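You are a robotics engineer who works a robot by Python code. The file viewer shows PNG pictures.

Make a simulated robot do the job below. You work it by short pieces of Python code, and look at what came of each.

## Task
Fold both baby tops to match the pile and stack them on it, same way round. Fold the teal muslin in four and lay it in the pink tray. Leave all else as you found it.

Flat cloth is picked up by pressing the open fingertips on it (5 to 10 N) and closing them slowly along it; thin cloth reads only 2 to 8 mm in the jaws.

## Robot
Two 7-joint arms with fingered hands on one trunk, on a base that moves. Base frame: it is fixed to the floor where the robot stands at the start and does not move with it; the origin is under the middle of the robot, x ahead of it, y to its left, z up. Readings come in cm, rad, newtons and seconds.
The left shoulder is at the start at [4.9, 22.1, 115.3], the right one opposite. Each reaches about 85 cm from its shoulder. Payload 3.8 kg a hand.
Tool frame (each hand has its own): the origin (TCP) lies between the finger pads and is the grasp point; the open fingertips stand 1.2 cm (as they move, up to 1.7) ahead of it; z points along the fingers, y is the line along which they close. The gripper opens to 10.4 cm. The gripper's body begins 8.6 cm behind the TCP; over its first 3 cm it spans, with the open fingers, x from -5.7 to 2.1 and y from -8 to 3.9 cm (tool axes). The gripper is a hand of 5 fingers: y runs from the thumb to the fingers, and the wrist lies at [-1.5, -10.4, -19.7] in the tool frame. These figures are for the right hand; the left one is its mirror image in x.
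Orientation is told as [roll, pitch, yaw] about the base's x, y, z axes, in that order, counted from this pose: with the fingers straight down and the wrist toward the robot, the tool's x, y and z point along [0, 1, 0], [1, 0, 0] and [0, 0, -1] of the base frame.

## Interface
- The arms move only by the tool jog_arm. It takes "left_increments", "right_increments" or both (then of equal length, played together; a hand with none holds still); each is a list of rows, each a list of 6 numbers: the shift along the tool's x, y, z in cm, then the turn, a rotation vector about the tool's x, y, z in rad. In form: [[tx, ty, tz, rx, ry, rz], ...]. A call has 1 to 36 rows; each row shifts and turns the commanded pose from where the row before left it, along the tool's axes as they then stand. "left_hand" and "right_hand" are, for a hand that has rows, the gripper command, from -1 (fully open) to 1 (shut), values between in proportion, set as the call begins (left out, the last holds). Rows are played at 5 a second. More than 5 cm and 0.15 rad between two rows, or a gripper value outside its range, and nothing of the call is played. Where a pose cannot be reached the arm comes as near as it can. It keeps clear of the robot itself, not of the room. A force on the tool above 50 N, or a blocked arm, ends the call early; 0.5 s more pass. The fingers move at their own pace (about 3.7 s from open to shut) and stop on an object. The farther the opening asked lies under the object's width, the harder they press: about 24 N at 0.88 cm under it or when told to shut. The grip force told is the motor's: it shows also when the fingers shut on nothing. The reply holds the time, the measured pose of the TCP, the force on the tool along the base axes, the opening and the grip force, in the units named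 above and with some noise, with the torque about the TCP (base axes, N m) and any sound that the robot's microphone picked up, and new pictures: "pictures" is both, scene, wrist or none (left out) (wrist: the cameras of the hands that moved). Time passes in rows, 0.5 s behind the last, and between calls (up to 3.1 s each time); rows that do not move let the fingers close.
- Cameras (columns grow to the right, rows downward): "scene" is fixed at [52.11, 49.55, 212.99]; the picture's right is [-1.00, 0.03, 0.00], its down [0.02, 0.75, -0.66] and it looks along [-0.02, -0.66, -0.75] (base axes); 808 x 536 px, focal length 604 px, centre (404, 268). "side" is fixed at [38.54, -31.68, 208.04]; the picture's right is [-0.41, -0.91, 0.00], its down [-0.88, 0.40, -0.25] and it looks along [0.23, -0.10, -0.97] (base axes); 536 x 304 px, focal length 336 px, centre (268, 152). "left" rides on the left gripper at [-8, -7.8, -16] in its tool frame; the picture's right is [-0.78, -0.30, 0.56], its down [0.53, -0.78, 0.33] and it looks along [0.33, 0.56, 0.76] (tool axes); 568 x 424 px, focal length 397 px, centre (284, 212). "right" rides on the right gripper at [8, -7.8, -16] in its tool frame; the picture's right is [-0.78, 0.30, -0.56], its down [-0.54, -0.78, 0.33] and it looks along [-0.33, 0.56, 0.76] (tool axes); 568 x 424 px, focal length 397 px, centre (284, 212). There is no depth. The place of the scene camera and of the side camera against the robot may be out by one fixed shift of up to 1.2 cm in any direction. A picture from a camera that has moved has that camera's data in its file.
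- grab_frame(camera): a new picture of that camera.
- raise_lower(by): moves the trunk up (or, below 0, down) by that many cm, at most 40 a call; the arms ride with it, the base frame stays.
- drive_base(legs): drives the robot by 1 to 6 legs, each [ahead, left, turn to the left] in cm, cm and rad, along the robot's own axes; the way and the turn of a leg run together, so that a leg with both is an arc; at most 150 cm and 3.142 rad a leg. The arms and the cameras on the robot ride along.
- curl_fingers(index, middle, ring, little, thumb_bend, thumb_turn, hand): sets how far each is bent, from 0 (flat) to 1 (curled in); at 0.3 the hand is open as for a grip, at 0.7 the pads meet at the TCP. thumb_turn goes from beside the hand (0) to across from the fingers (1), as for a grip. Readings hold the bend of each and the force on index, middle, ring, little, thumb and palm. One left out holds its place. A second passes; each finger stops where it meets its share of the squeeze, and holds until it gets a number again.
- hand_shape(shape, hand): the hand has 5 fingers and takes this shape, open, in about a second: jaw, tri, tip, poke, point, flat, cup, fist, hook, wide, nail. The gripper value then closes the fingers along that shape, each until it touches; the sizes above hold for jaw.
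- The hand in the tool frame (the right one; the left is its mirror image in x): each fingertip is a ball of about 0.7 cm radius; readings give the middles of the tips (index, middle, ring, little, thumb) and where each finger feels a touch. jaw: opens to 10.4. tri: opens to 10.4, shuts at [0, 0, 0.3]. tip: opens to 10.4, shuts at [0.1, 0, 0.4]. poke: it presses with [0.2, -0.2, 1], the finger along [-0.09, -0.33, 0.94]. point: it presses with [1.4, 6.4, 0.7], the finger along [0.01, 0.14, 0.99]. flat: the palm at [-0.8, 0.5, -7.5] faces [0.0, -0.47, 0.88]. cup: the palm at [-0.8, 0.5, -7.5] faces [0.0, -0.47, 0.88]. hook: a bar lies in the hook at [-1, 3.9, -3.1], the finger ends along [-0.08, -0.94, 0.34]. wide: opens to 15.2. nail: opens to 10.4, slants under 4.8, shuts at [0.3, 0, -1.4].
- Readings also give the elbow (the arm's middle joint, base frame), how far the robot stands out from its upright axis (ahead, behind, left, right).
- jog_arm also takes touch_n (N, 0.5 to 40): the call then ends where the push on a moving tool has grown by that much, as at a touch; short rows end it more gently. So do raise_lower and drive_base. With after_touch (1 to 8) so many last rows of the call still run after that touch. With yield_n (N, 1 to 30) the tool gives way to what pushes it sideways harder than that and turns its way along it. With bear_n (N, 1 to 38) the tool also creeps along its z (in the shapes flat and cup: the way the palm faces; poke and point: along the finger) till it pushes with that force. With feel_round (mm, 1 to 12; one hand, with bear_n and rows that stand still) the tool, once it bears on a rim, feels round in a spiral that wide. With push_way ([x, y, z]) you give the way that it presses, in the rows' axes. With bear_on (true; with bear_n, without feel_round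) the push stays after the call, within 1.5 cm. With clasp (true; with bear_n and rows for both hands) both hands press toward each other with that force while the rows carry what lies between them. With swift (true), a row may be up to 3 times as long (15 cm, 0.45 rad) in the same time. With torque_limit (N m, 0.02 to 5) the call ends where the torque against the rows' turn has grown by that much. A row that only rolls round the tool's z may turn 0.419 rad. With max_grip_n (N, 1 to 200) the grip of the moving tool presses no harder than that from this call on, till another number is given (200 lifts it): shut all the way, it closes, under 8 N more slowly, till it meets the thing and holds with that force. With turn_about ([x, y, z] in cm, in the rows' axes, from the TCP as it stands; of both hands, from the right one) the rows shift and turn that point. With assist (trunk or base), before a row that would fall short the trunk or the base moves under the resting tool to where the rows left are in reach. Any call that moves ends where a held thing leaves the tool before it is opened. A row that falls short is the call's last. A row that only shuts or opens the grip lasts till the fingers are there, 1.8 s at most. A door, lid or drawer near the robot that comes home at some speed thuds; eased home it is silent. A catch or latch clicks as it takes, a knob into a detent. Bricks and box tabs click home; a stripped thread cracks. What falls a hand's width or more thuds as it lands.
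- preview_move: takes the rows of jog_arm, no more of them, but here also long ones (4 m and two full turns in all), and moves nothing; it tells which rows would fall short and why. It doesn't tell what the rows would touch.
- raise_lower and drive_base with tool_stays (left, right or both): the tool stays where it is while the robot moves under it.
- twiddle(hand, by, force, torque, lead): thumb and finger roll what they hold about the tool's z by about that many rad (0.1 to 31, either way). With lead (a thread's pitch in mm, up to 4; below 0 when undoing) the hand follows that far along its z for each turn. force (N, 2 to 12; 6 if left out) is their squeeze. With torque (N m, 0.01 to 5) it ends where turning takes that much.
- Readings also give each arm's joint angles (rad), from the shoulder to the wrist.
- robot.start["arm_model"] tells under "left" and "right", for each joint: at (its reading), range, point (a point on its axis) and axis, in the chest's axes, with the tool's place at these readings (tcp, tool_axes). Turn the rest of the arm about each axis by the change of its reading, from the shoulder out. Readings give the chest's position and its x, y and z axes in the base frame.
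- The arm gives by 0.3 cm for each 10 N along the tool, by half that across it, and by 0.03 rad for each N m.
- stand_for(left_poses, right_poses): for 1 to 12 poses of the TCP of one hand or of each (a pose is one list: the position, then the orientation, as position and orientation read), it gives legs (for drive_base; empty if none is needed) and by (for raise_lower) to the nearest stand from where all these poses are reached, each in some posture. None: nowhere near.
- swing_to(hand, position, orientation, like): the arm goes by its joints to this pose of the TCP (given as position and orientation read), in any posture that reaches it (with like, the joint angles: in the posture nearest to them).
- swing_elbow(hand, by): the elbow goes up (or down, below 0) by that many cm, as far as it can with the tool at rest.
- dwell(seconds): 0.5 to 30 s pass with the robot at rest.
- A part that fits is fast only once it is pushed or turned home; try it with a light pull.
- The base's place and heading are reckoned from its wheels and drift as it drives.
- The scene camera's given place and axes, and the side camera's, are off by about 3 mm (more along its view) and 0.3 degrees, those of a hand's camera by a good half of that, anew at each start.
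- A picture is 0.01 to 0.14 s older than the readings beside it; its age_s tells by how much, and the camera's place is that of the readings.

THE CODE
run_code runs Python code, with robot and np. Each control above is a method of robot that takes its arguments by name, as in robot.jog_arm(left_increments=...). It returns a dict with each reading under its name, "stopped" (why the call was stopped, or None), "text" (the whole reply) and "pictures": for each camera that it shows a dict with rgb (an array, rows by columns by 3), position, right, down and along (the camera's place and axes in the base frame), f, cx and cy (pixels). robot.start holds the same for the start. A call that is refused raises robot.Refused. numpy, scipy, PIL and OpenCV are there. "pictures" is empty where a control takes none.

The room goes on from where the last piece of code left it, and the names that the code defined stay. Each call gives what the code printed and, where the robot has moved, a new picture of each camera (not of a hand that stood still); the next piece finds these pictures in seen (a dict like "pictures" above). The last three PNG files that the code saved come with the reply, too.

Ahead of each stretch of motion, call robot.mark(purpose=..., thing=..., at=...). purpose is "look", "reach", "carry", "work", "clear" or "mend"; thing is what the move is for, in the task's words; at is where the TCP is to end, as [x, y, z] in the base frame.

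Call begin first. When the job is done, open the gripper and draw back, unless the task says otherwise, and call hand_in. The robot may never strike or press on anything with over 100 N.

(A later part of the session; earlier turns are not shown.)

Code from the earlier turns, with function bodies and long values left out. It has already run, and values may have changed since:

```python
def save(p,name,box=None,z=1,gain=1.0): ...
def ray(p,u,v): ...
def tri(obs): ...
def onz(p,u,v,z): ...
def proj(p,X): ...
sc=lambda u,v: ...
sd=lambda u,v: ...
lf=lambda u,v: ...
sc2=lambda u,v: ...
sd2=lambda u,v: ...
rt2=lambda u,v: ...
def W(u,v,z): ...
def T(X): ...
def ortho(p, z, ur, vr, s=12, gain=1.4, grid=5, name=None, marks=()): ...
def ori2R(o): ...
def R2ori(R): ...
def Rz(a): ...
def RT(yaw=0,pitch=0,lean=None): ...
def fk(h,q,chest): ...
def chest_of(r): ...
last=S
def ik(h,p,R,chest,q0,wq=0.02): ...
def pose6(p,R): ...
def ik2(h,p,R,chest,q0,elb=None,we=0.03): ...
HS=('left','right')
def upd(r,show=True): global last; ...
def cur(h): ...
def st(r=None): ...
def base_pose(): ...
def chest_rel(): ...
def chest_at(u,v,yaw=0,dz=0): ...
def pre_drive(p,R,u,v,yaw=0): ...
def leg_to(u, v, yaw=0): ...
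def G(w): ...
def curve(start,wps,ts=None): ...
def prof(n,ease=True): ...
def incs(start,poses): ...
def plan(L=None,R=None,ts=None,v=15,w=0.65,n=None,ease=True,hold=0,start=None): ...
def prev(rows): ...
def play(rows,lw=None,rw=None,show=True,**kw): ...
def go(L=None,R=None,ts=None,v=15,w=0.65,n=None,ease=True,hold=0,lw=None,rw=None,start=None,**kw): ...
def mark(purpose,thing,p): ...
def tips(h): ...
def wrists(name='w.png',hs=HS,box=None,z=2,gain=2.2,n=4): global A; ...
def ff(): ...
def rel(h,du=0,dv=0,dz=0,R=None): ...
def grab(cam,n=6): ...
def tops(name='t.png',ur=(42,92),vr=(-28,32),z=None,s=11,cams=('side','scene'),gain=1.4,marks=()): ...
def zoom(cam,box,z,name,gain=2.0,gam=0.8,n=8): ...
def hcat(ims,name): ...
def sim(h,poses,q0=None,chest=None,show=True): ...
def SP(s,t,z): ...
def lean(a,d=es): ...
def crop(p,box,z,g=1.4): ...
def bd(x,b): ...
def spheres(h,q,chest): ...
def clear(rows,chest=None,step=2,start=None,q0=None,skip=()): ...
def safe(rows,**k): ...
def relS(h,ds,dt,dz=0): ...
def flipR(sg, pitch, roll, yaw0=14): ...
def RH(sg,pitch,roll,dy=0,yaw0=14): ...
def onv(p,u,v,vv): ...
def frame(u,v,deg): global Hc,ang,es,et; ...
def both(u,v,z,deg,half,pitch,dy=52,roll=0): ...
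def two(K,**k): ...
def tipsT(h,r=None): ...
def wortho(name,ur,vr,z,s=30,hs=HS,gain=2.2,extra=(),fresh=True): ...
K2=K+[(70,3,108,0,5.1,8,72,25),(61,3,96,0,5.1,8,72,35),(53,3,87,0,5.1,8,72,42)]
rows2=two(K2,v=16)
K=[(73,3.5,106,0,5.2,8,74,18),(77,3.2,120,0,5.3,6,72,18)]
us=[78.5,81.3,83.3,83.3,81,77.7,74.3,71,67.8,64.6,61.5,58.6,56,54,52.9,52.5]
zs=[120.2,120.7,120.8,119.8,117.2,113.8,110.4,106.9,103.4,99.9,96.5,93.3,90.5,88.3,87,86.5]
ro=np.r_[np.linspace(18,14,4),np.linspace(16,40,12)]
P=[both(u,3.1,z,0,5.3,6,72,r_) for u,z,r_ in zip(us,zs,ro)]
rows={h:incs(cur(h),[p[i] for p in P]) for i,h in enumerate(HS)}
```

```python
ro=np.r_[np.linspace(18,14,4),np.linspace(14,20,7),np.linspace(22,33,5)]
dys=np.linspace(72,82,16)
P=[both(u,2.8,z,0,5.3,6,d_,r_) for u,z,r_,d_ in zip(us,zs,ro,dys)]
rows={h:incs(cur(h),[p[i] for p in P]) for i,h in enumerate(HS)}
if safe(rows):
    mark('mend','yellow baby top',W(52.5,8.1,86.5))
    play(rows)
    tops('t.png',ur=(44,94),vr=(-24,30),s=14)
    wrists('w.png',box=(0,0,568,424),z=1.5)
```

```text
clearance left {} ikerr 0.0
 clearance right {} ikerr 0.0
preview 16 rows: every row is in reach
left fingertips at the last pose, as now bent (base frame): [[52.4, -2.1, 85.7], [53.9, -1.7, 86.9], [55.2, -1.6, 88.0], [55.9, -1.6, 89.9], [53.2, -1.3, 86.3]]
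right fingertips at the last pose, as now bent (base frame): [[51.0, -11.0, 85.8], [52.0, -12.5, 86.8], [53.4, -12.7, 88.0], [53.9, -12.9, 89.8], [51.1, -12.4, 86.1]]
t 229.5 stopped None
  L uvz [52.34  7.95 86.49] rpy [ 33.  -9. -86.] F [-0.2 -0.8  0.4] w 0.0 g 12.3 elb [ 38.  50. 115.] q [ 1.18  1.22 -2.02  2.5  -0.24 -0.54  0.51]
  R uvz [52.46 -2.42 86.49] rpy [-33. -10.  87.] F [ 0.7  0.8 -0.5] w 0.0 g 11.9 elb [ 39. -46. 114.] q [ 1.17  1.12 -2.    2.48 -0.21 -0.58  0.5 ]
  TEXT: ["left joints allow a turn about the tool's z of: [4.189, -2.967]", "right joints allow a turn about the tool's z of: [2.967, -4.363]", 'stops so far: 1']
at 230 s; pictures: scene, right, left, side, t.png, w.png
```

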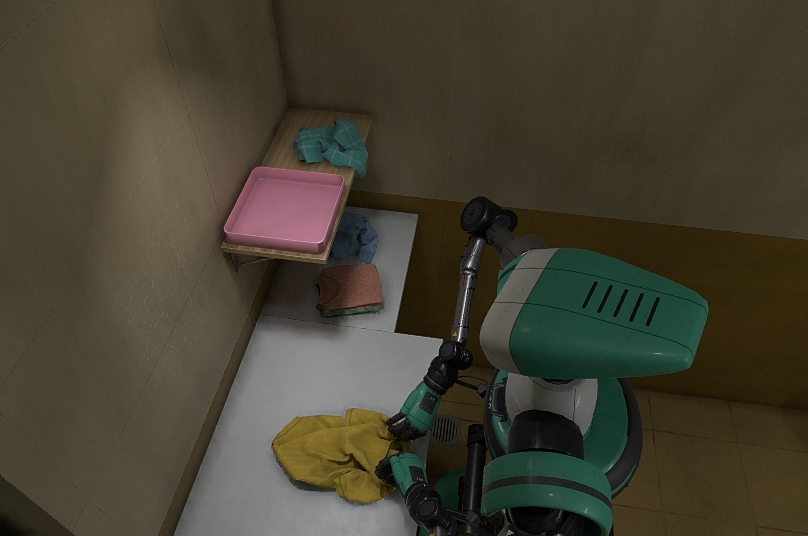

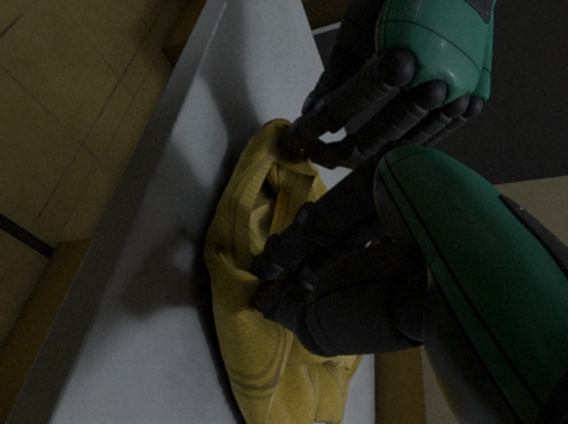

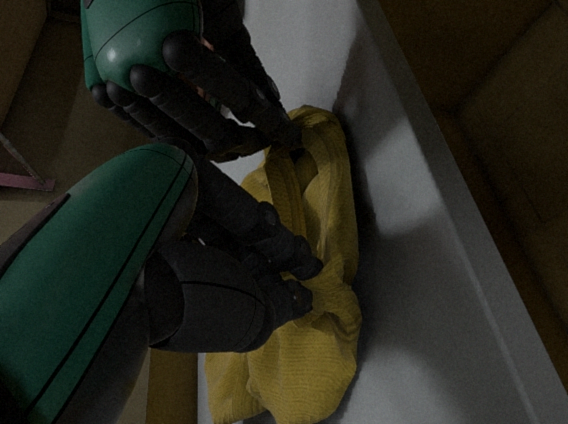

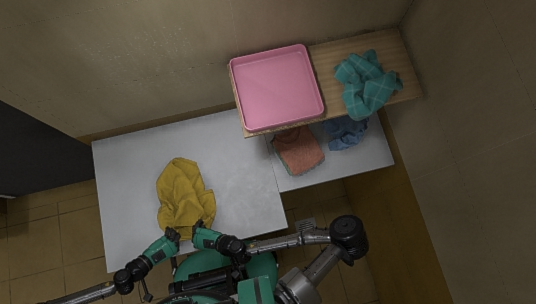

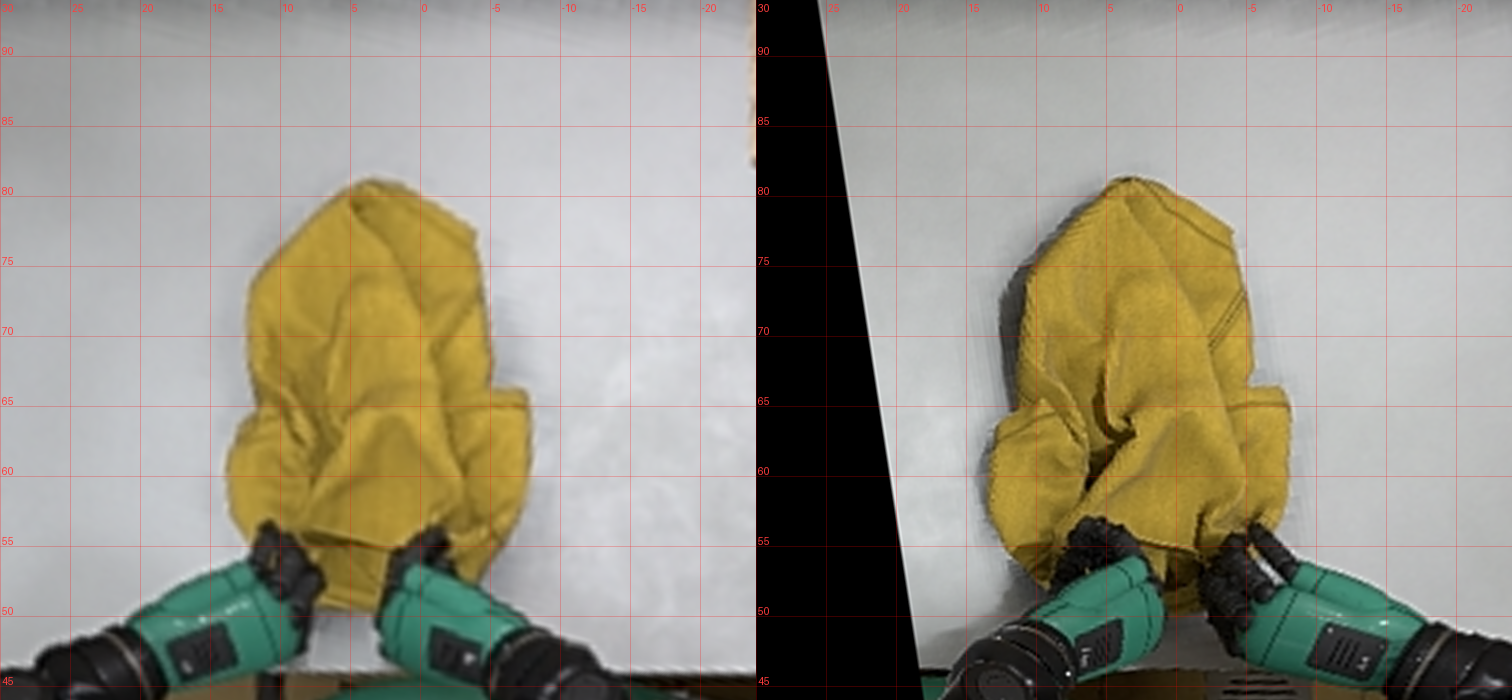

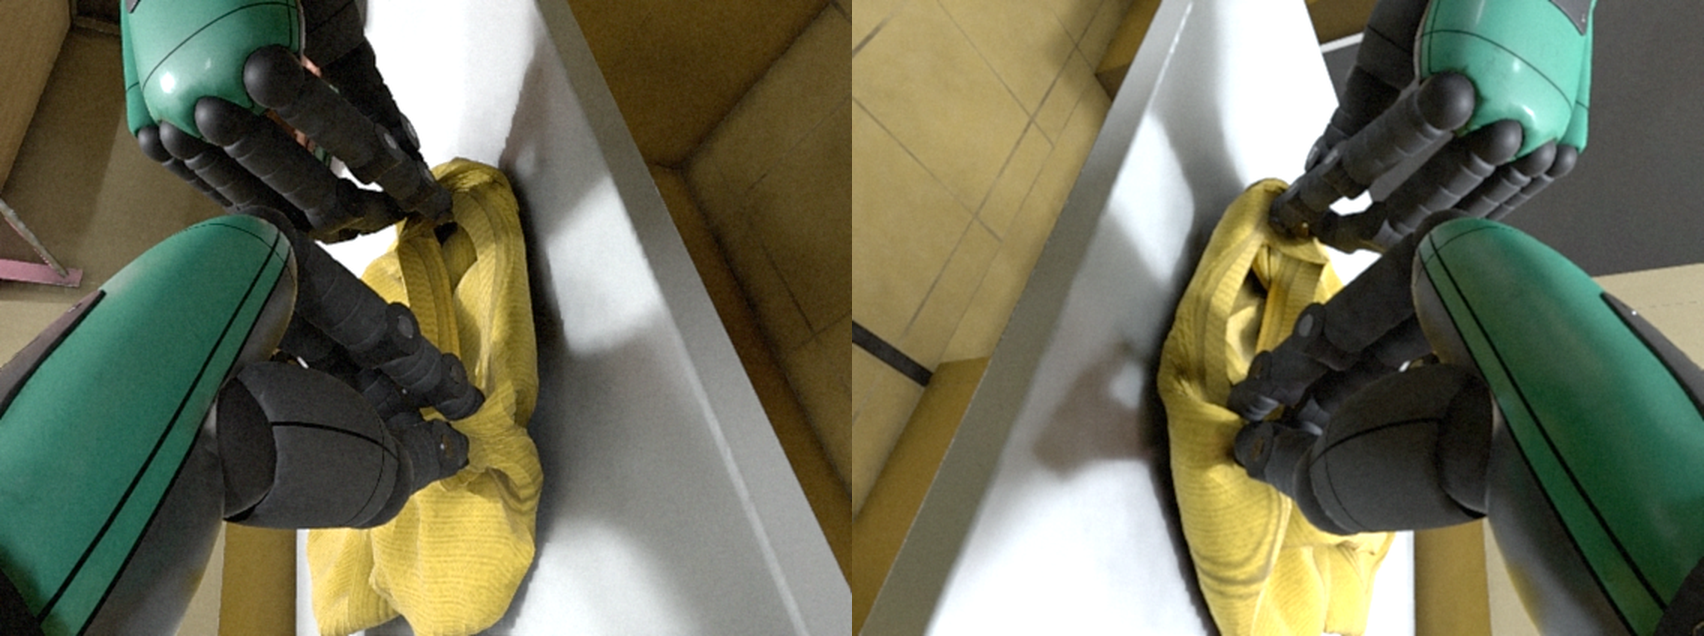

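```python
rows=plan([rel('left',-0.6,0.1,-0.4),rel('left',-2.0,1.5,2.0),(W(53,14,92),RT(-72,9))],
          [rel('right',-0.6,-0.1,-0.4),rel('right',-2.0,-1.5,2.0),(W(53,-9,92),RT(72,9))],ts=[1.2,2,3.4],n=15)
if safe(rows):
    mark('mend','yellow baby top',W(53,14,92))
    play(rows,lw=3.2,rw=3.2)
    tops('t.png',ur=(44,86),vr=(-16,22),s=18,z=83.8)
    wrists('w.png',box=(0,0,568,424),z=1.5)
    wortho('y.png',(46,70),(-12,18),83.8,s=28)
```

```text
clearance left {} ikerr 2.62
 clearance right {} ikerr 2.13
preview 15 rows: left hand would fall short: row 7, 8, 9, 10 (row 7: joint 4 at its end (1 is at the shoulder); short by 0.9 cm and 0.0 rad; another posture of the arm reaches the last pose; with assist the robot looks for a place from which the rows are in reach)
right hand would fall short: row 8, 9, 10 (row 8: joint 4 at its end (1 is at the shoulder); short by 1.6 cm and 0.0 rad; another posture of the arm reaches the last pose; with assist the robot looks for a place from which the rows are in reach)
left fingertips at the last pose, as now bent (base frame): [[53.9, 3.7, 91.7], [55.7, 4.3, 91.8], [57.4, 4.6, 92.1], [58.9, 4.8, 93.3], [54.7, 4.6, 91.7]]
right fingertips at the last pose, as now bent (base frame): [[50.2, -17.3, 91.6], [51.2, -19.2, 91.8], [53.0, -19.7, 92.0], [54.2, -20.4, 93.3], [50.2, -18.7, 91.7]]
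at 230 s; pictures: scene, side
```

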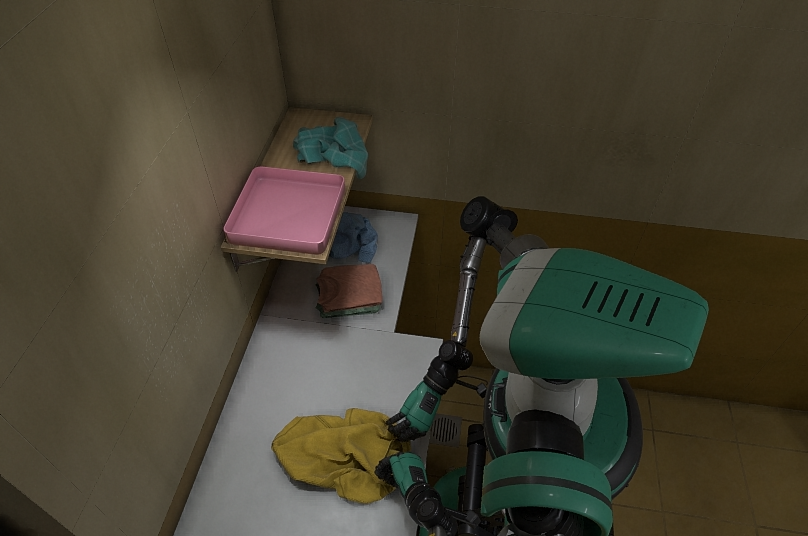

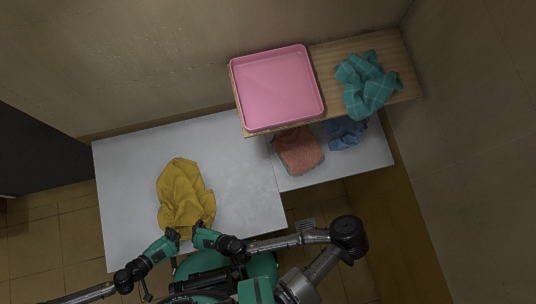

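```python
K=[(51.8,2.8,86.0,0,5.4,6,82,29),(50.6,2.8,88.3,0,7,7,80,13),(53.5,2.6,91.5,0,11.5,9,74,0)]
rows=two(K,ts=[1.3,2.2,3.5],n=15)
if safe(rows):
    mark('mend','yellow baby top',W(53.5,14,91.5))
    play(rows,lw=3.2,rw=3.2)
    tops('t.png',ur=(44,86),vr=(-16,22),s=18,z=83.8)
    wrists('w.png',box=(0,0,568,424),z=1.5)
    wortho('y.png',(46,70),(-12,18),83.8,s=28)
```

```text
clearance left {} ikerr 0.33
 clearance right {} ikerr 0.0
preview 15 rows: every row is in reach
left fingertips at the last pose, as now bent (base frame): [[54.3, 3.7, 91.2], [56.2, 4.3, 91.3], [57.9, 4.5, 91.6], [59.5, 4.6, 92.8], [55.3, 4.6, 91.2]]
right fingertips at the last pose, as now bent (base frame): [[50.7, -17.3, 91.2], [51.8, -19.2, 91.3], [53.5, -19.6, 91.6], [54.8, -20.3, 92.8], [50.8, -18.7, 91.2]]
t 233.1 stopped None
  L uvz [53.56 14.18 91.54] rpy [  0.  -9. -75.] F [ 0.1 -0.5  0.2] w 3.01 g 0.1 elb [ 33.  53. 121.] q [ 1.76  1.44 -2.16  2.41  1.61 -0.49 -0.54]
  R uvz [53.53 -8.87 91.49] rpy [-0. -9. 74.] F [ 0.  -0.2 -0.5] w 3.16 g 0.1 elb [ 35. -48. 121.] q [ 1.71  1.36 -2.11  2.41  1.53 -0.47 -0.43]
  TEXT: ["left joints allow a turn about the tool's z of: [3.491, -0.175]", "right joints allow a turn about the tool's z of: [0.0, -3.491]", 'stops so far: 1']
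at 233 s; pictures: scene, right, left, side, t.png, w.png, y.png
```

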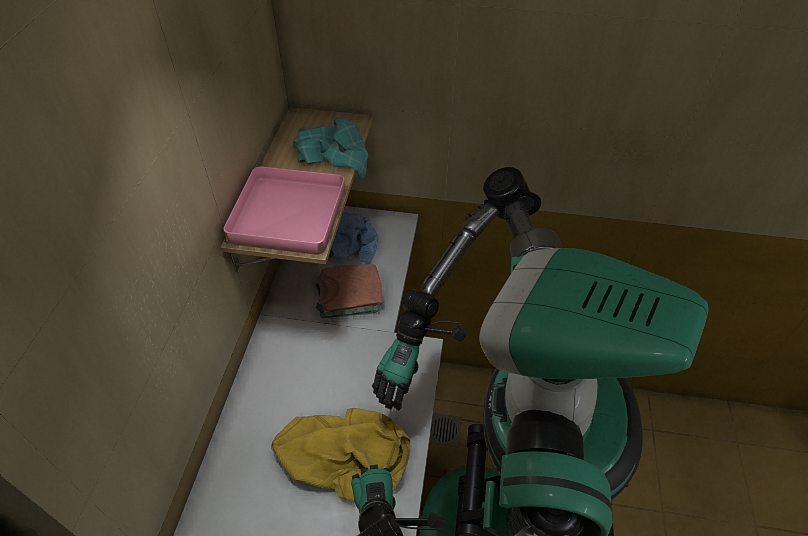

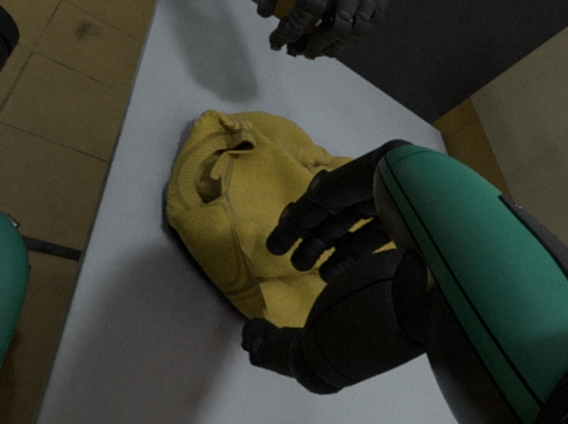

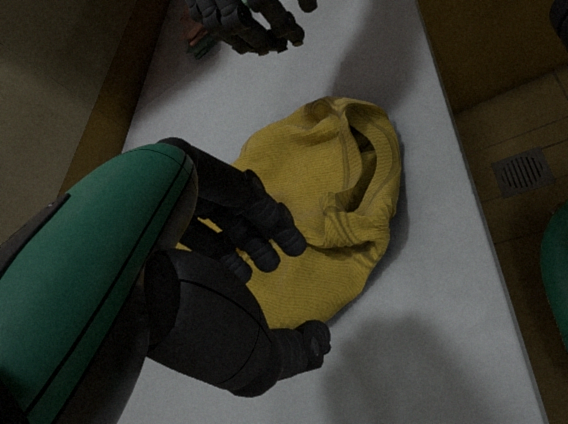

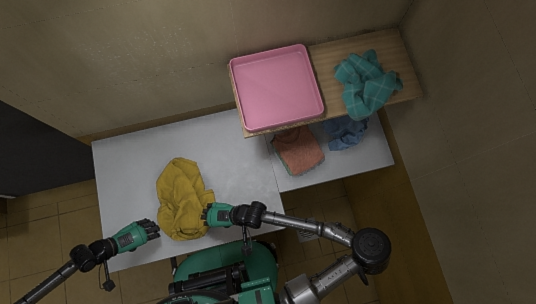

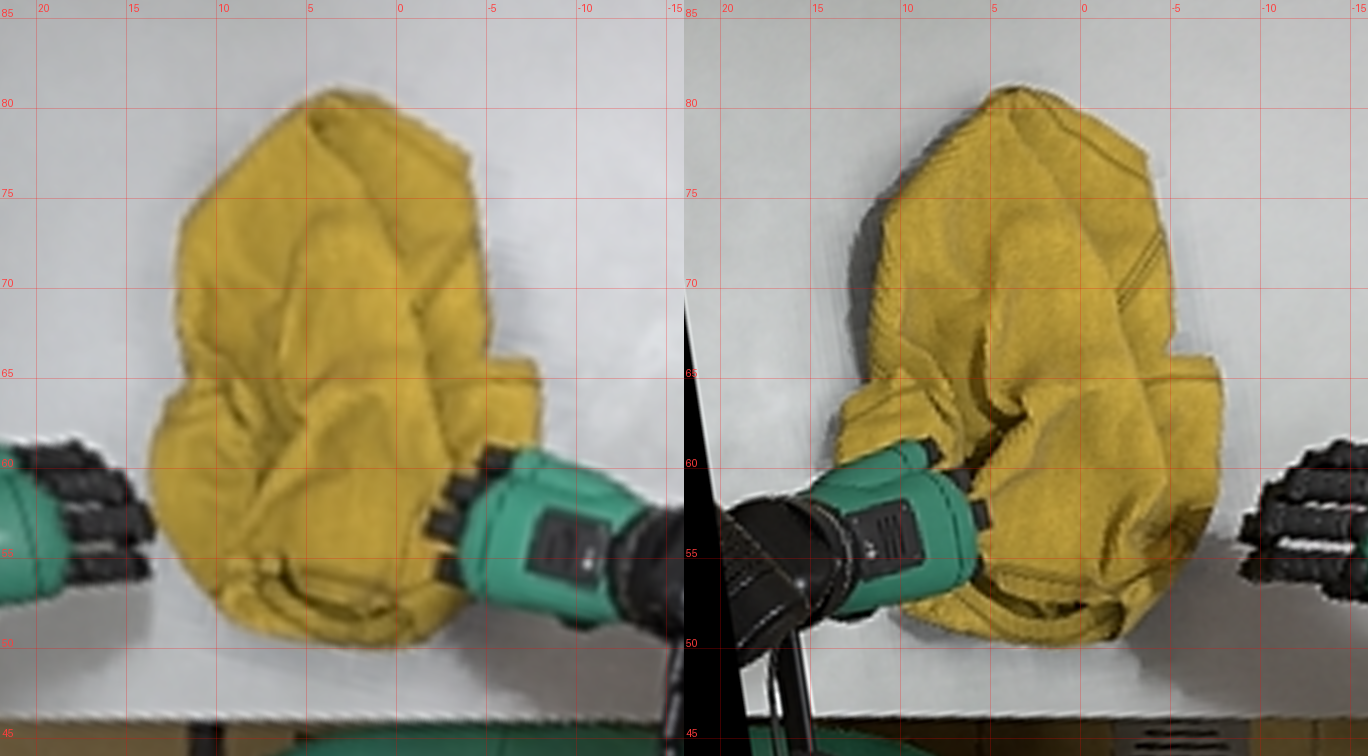

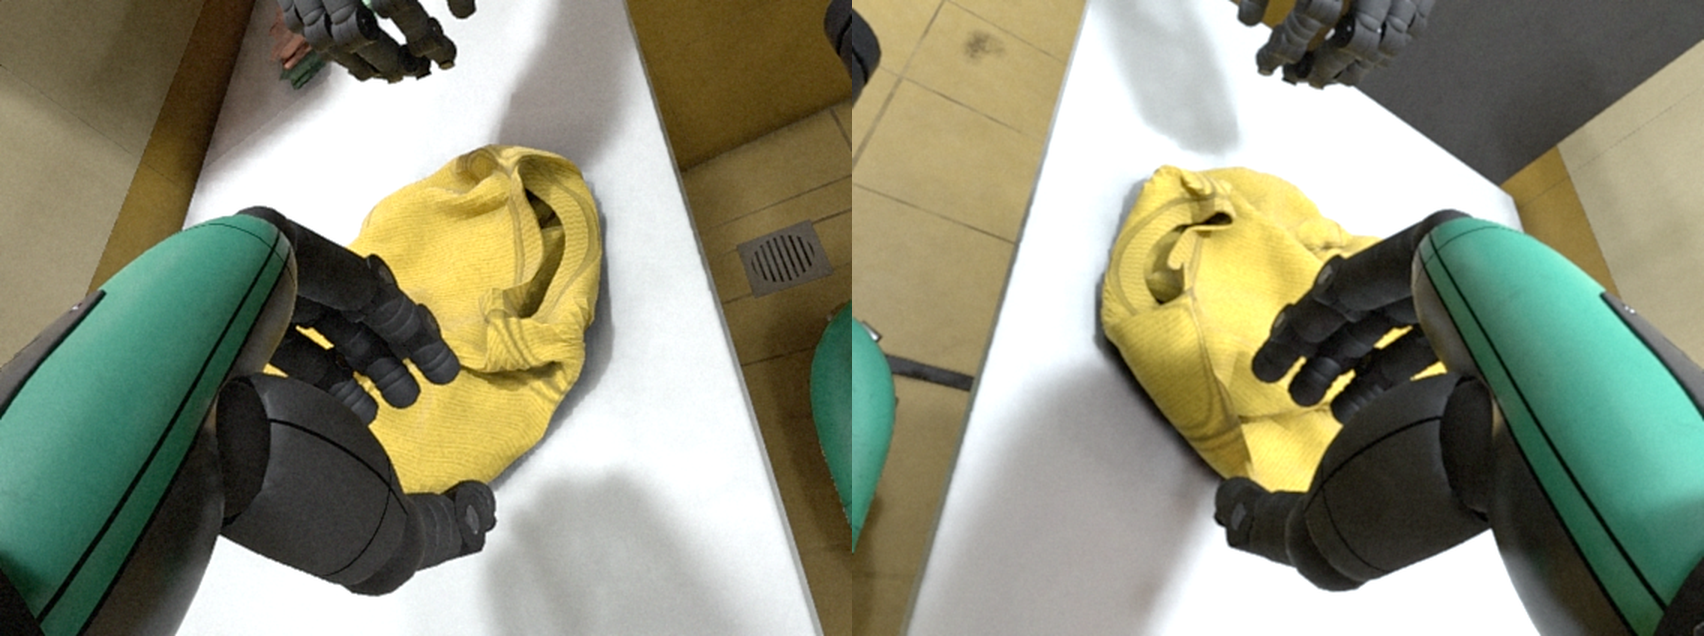

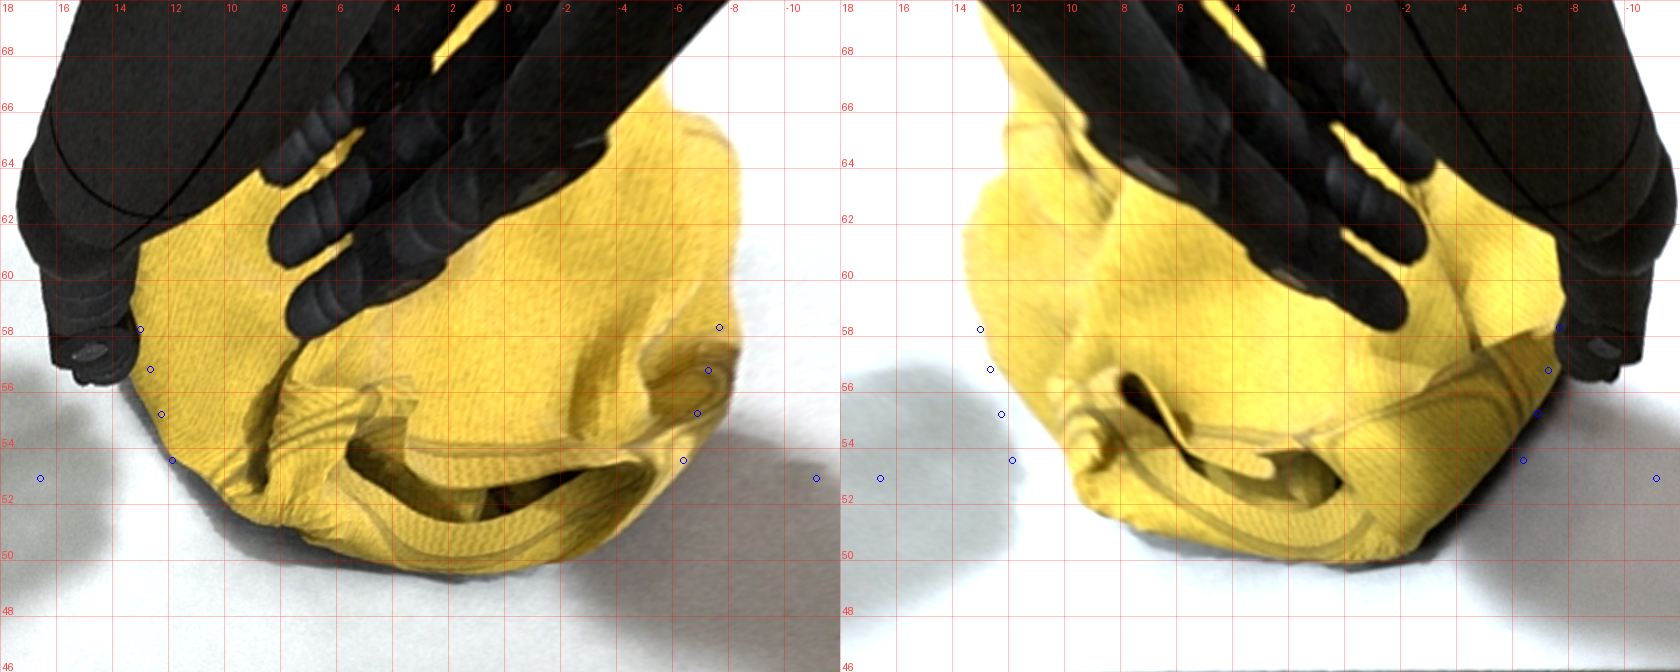

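```python
def pinch(L=None,R=None,w=2.6,bear=7,grip=12,inw=0.0,n=6,shut=7,zs=None):
    kw={}
    if L: kw['lw']=w
    if R: kw['rw']=w
    rows=plan(L,R,n=n,hold=3)
    r=play(rows,bear_n=bear,show=False,**kw)
    if r['stopped']: print('stopped',r['stopped']);return r
    print('contact',{h:(T(cur(h)[0]),last[h+'_grip_width']) for h in rows})
    rr={h:[[0,(inw/3 if 1<=i<=3 else 0),0,0,0,0] for i in range(shut)] for h in rows}
    return play(rr,bear_n=bear,max_grip_n=grip,**{k:0 for k in kw})
mark('mend','yellow baby top',W(56.2,11.3,84.2))
rows=plan([(W(55.8,11.7,88.5),RT(-64,8)),(W(56.2,11.3,86.3),RT(-62,8))],[(W(58,-7.1,88.5),RT(76,8)),(W(58.7,-6.7,86.3),RT(76,8))],n=6)
if safe(rows):
    play(rows,lw=2.7,rw=2.7,show=False)
    pinch([(W(56.2,11.3,84.8),RT(-62,8))],[(W(58.7,-6.7,84.8),RT(76,8))],w=2.7,n=4)
    wrists('w.png',box=(0,0,568,424),z=1.5)
```

```text
clearance left {} ikerr 0.0
 clearance right {} ikerr 0.0
preview 6 rows: every row is in reach
left fingertips at the last pose, as now bent (base frame): [[57.4, -1.5, 86.3], [59.0, -1.0, 86.2], [60.6, -0.5, 86.6], [62.0, -0.1, 87.9], [56.5, 3.2, 85.7]]
right fingertips at the last pose, as now bent (base frame): [[56.9, -14.9, 86.3], [58.5, -15.6, 86.3], [60.0, -16.2, 86.7], [61.4, -16.8, 87.9], [55.5, -19.4, 85.7]]
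contact {'left': (array([56.3 , 11.18, 84.19]), 2.57), 'right': (array([58.7 , -6.58, 83.98]), 2.36)}
t 239.6 stopped None
  L uvz [56.23 11.1  84.14] rpy [  0.  -8. -62.] F [0.2 0.1 7.5] w 0.0 g 12.2 elb [ 40.  50. 118.] q [ 1.43  1.19 -2.05  2.27  0.71 -0.38  0.41]
  R uvz [58.75 -6.51 83.75] rpy [-0. -8. 76.] F [0.3 0.2 7. ] w 1.02 g 11.9 elb [ 43. -44. 118.] q [ 1.52  1.04 -2.07  2.08  1.59 -0.33 -0.52]
  TEXT: ["left joints allow a turn about the tool's z of: [0.175, -2.443]", "right joints allow a turn about the tool's z of: [0.0, 0.0]", 'stops so far: 1']
at 240 s; pictures: scene, right, left, side, w.png
```

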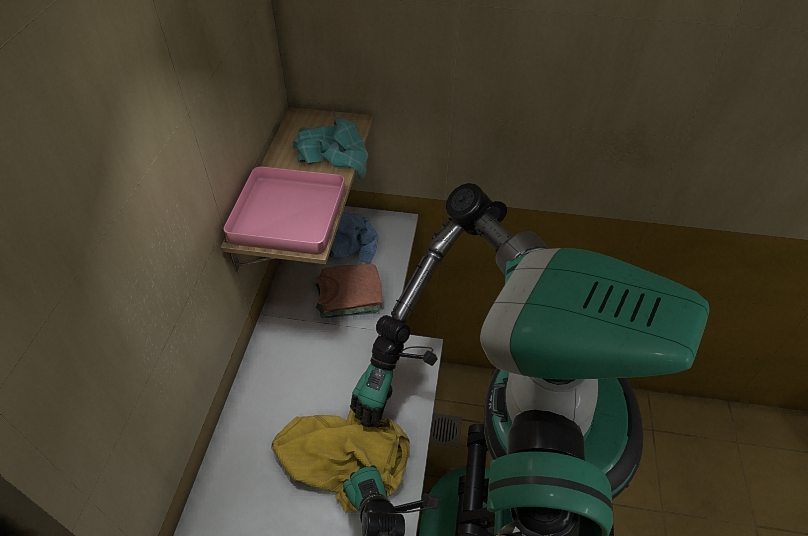

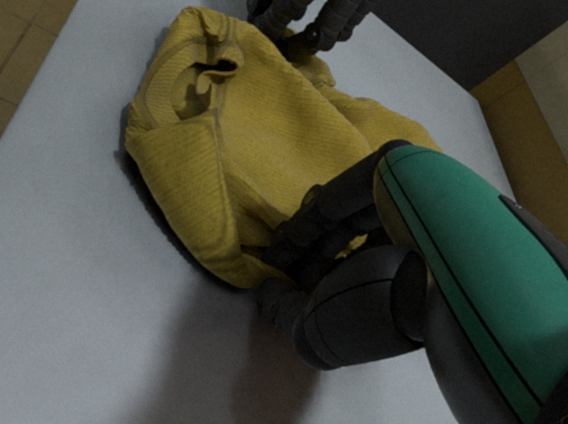

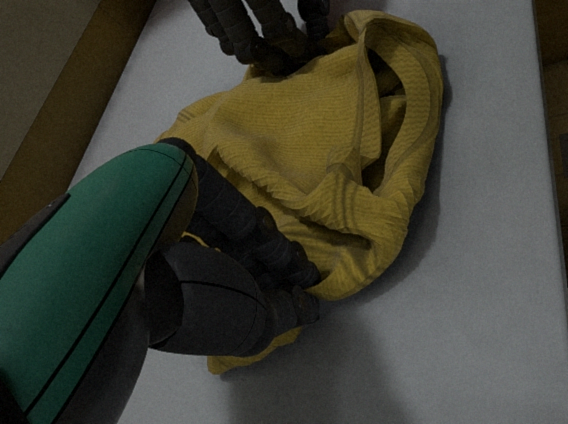

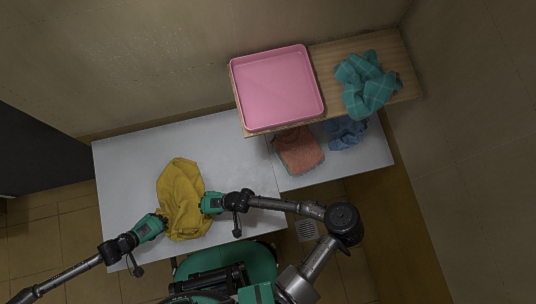

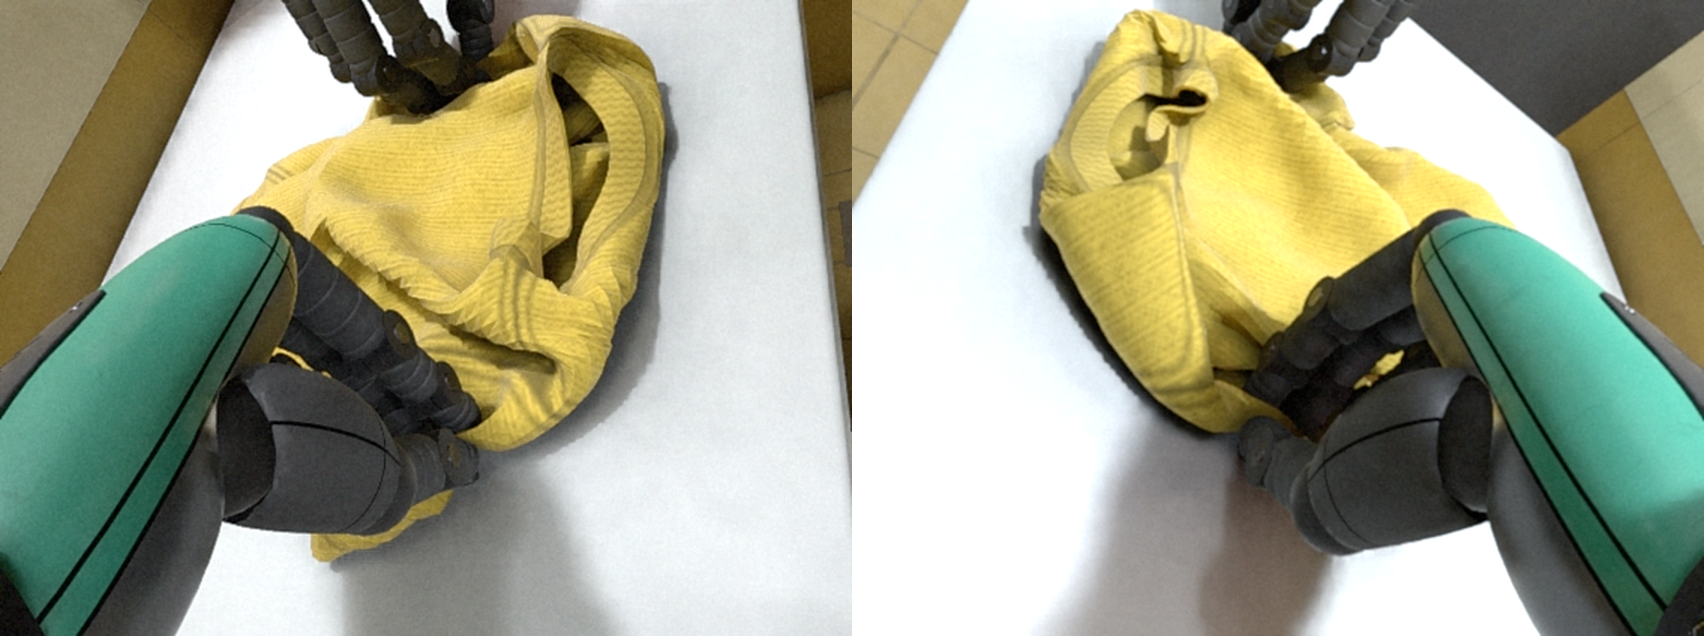

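```python
rows=plan([rel('left',0,0,0.35),rel('left',0,0,0.7),(W(58,12.3,89),RT(-52,8)),(W(63,13.8,99),RT(-36,8))],
          [rel('right',0,0,0.35),rel('right',0,0,0.7),(W(59.5,-7.2,89),RT(60,8)),(W(63,-8.6,99),RT(36,8))],ts=[0.6,1.2,2,3.2],n=16)
if safe(rows):
    mark('mend','yellow baby top',W(63,13.8,99))
    play(rows)
    wrists('w.png',box=(0,0,568,424),z=1.5)
    zoom('side',(110,120,260,260),7,'y.png',gain=1.5)
```

```text
clearance left {} ikerr 0.0
 clearance right {} ikerr 0.0
preview 16 rows: every row is in reach
left fingertips at the last pose, as now bent (base frame): [[64.2, 1.5, 98.4], [65.5, 2.8, 98.4], [66.5, 4.1, 98.6], [67.7, 5.2, 99.9], [63.9, 2.8, 98.2]]
right fingertips at the last pose, as now bent (base frame): [[61.1, -18.9, 98.5], [61.8, -20.4, 98.6], [62.3, -22.0, 98.8], [63.0, -23.4, 100.0], [60.0, -20.0, 98.6]]
t 243.4 stopped None
  L uvz [62.99 13.85 98.74] rpy [ -0.  -8. -36.] F [ 0.  -0.1 -0.1] w 0.0 g 12.3 elb [ 37.  51. 121.] q [ 1.62  1.3  -1.73  2.44  0.93 -0.81  0.74]
  R uvz [63.12 -8.61 98.7 ] rpy [ 0. -8. 36.] F [ 0.  -0.2 -0.9] w 0.68 g 11.5 elb [ 39. -47. 121.] q [ 1.65  1.22 -1.75  2.41  0.9  -0.83  0.81]
  TEXT: ["left joints allow a turn about the tool's z of: [3.665, -2.094]", "right joints allow a turn about the tool's z of: [2.094, -3.665]", 'stops so far: 1']
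at 244 s; pictures: scene, right, left, side, w.png, y.png
```

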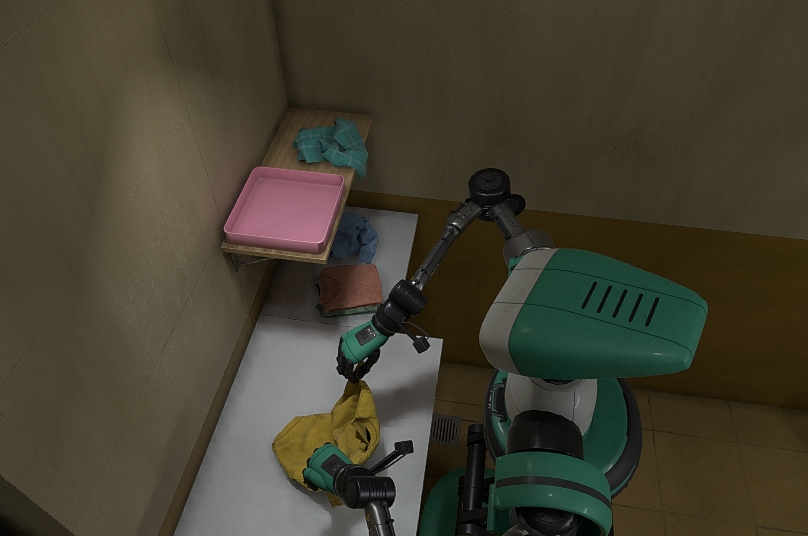

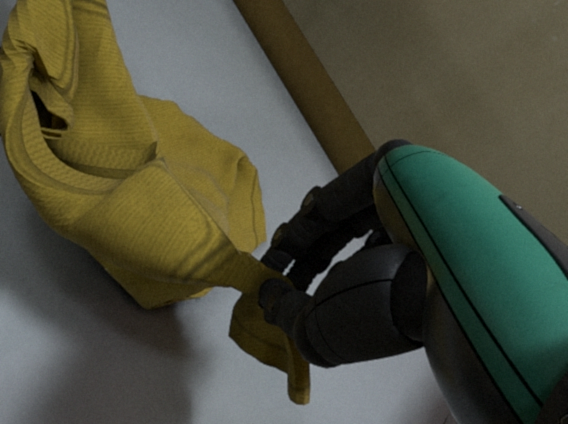

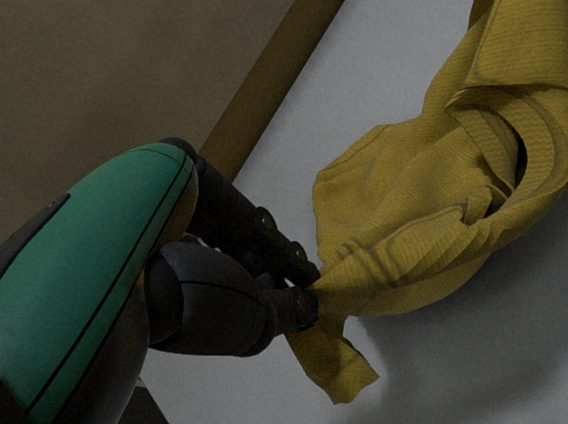

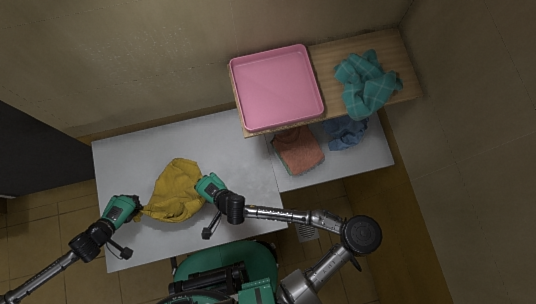

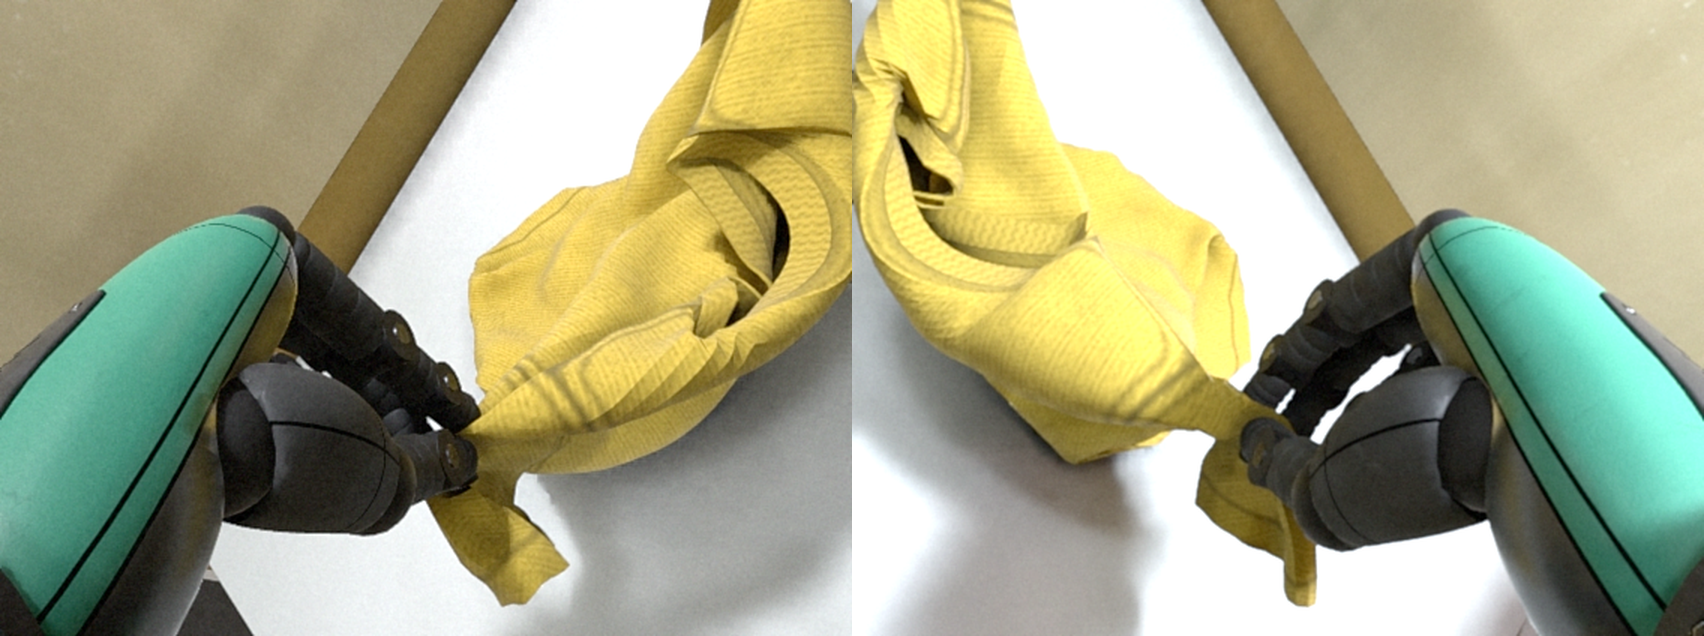

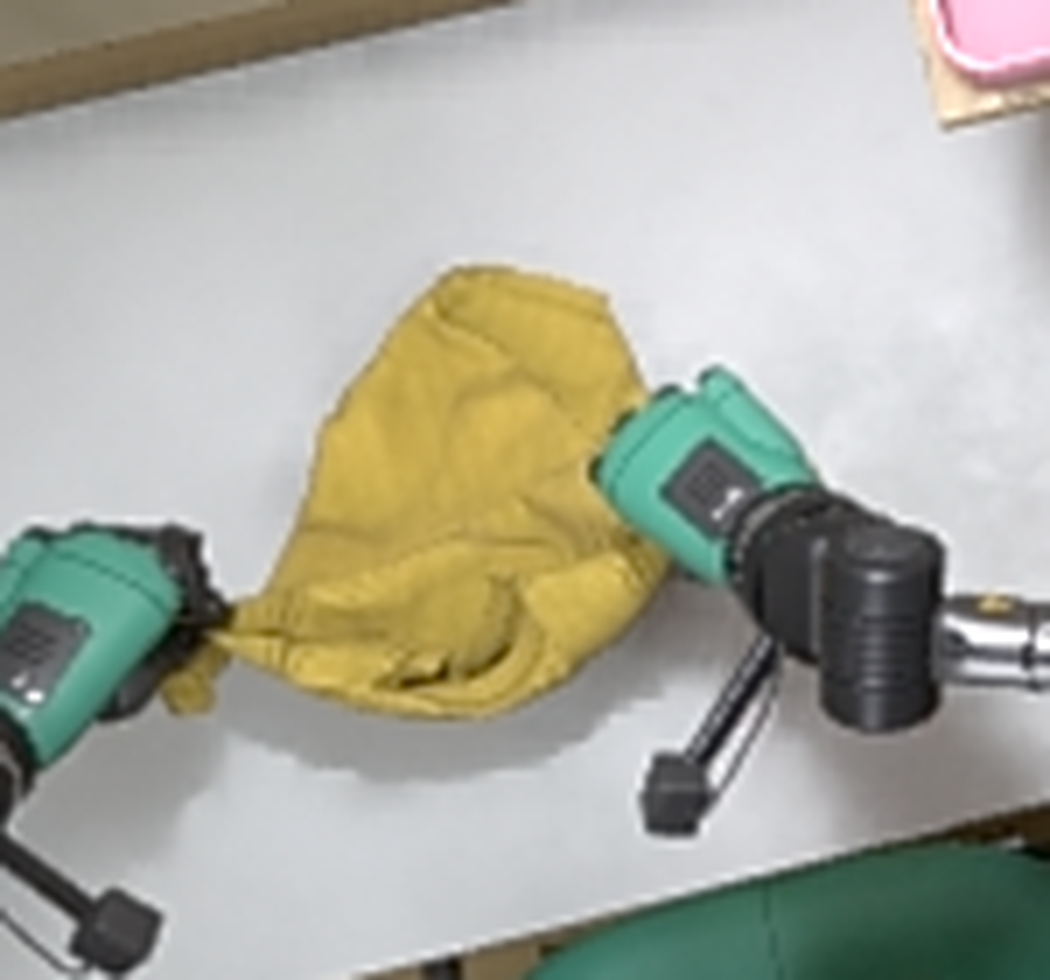

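```python
rows=two([(69,3.2,109,0,12.6,8,30),(78,3.5,118,0,13.5,8,26)],v=16)
if safe(rows):
    mark('mend','yellow baby top',W(78,17,118))
    play(rows,hold=0) if False else play(rows)
    wrists('w.png',box=(0,0,568,424),z=1.5)
    zoom('side',(70,90,250,230),6,'y.png',gain=1.5)
    zoom('scene',(170,300,410,536),4.5,'z.png',gain=1.5)
```

```text
clearance left {} ikerr 0.0
 clearance right {} ikerr 0.0
preview 12 rows: every row is in reach
left fingertips at the last pose, as now bent (base frame): [[79.7, 1.9, 117.6], [80.7, 3.4, 117.6], [81.4, 4.8, 117.9], [82.4, 6.1, 119.2], [79.2, 3.2, 117.5]]
right fingertips at the last pose, as now bent (base frame): [[75.6, -23.0, 117.8], [75.9, -24.6, 117.8], [76.0, -26.3, 118.1], [76.5, -27.8, 119.3], [74.5, -24.0, 117.9]]
t 246.7 stopped None
  L uvz [ 78.1   17.02 117.97] rpy [  0.  -8. -26.] F [-0.1 -0.4 -0.2] w 0.0 g 11.8 elb [ 44.  47. 127.] q [ 1.95  0.99 -1.53  1.83  1.48 -1.09  0.47]
  R uvz [ 77.98  -9.92 117.98] rpy [-0. -8. 26.] F [ 0.   0.1 -0.9] w 0.68 g 11.9 elb [ 46. -41. 128.] q [ 1.93  0.89 -1.5   1.81  1.44 -1.11  0.53]
  TEXT: ["left joints allow a turn about the tool's z of: [2.094, -2.793]", "right joints allow a turn about the tool's z of: [2.793, -2.094]", 'stops so far: 1']
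at 248 s; pictures: scene, right, left, side, w.png, y.png, z.png
```

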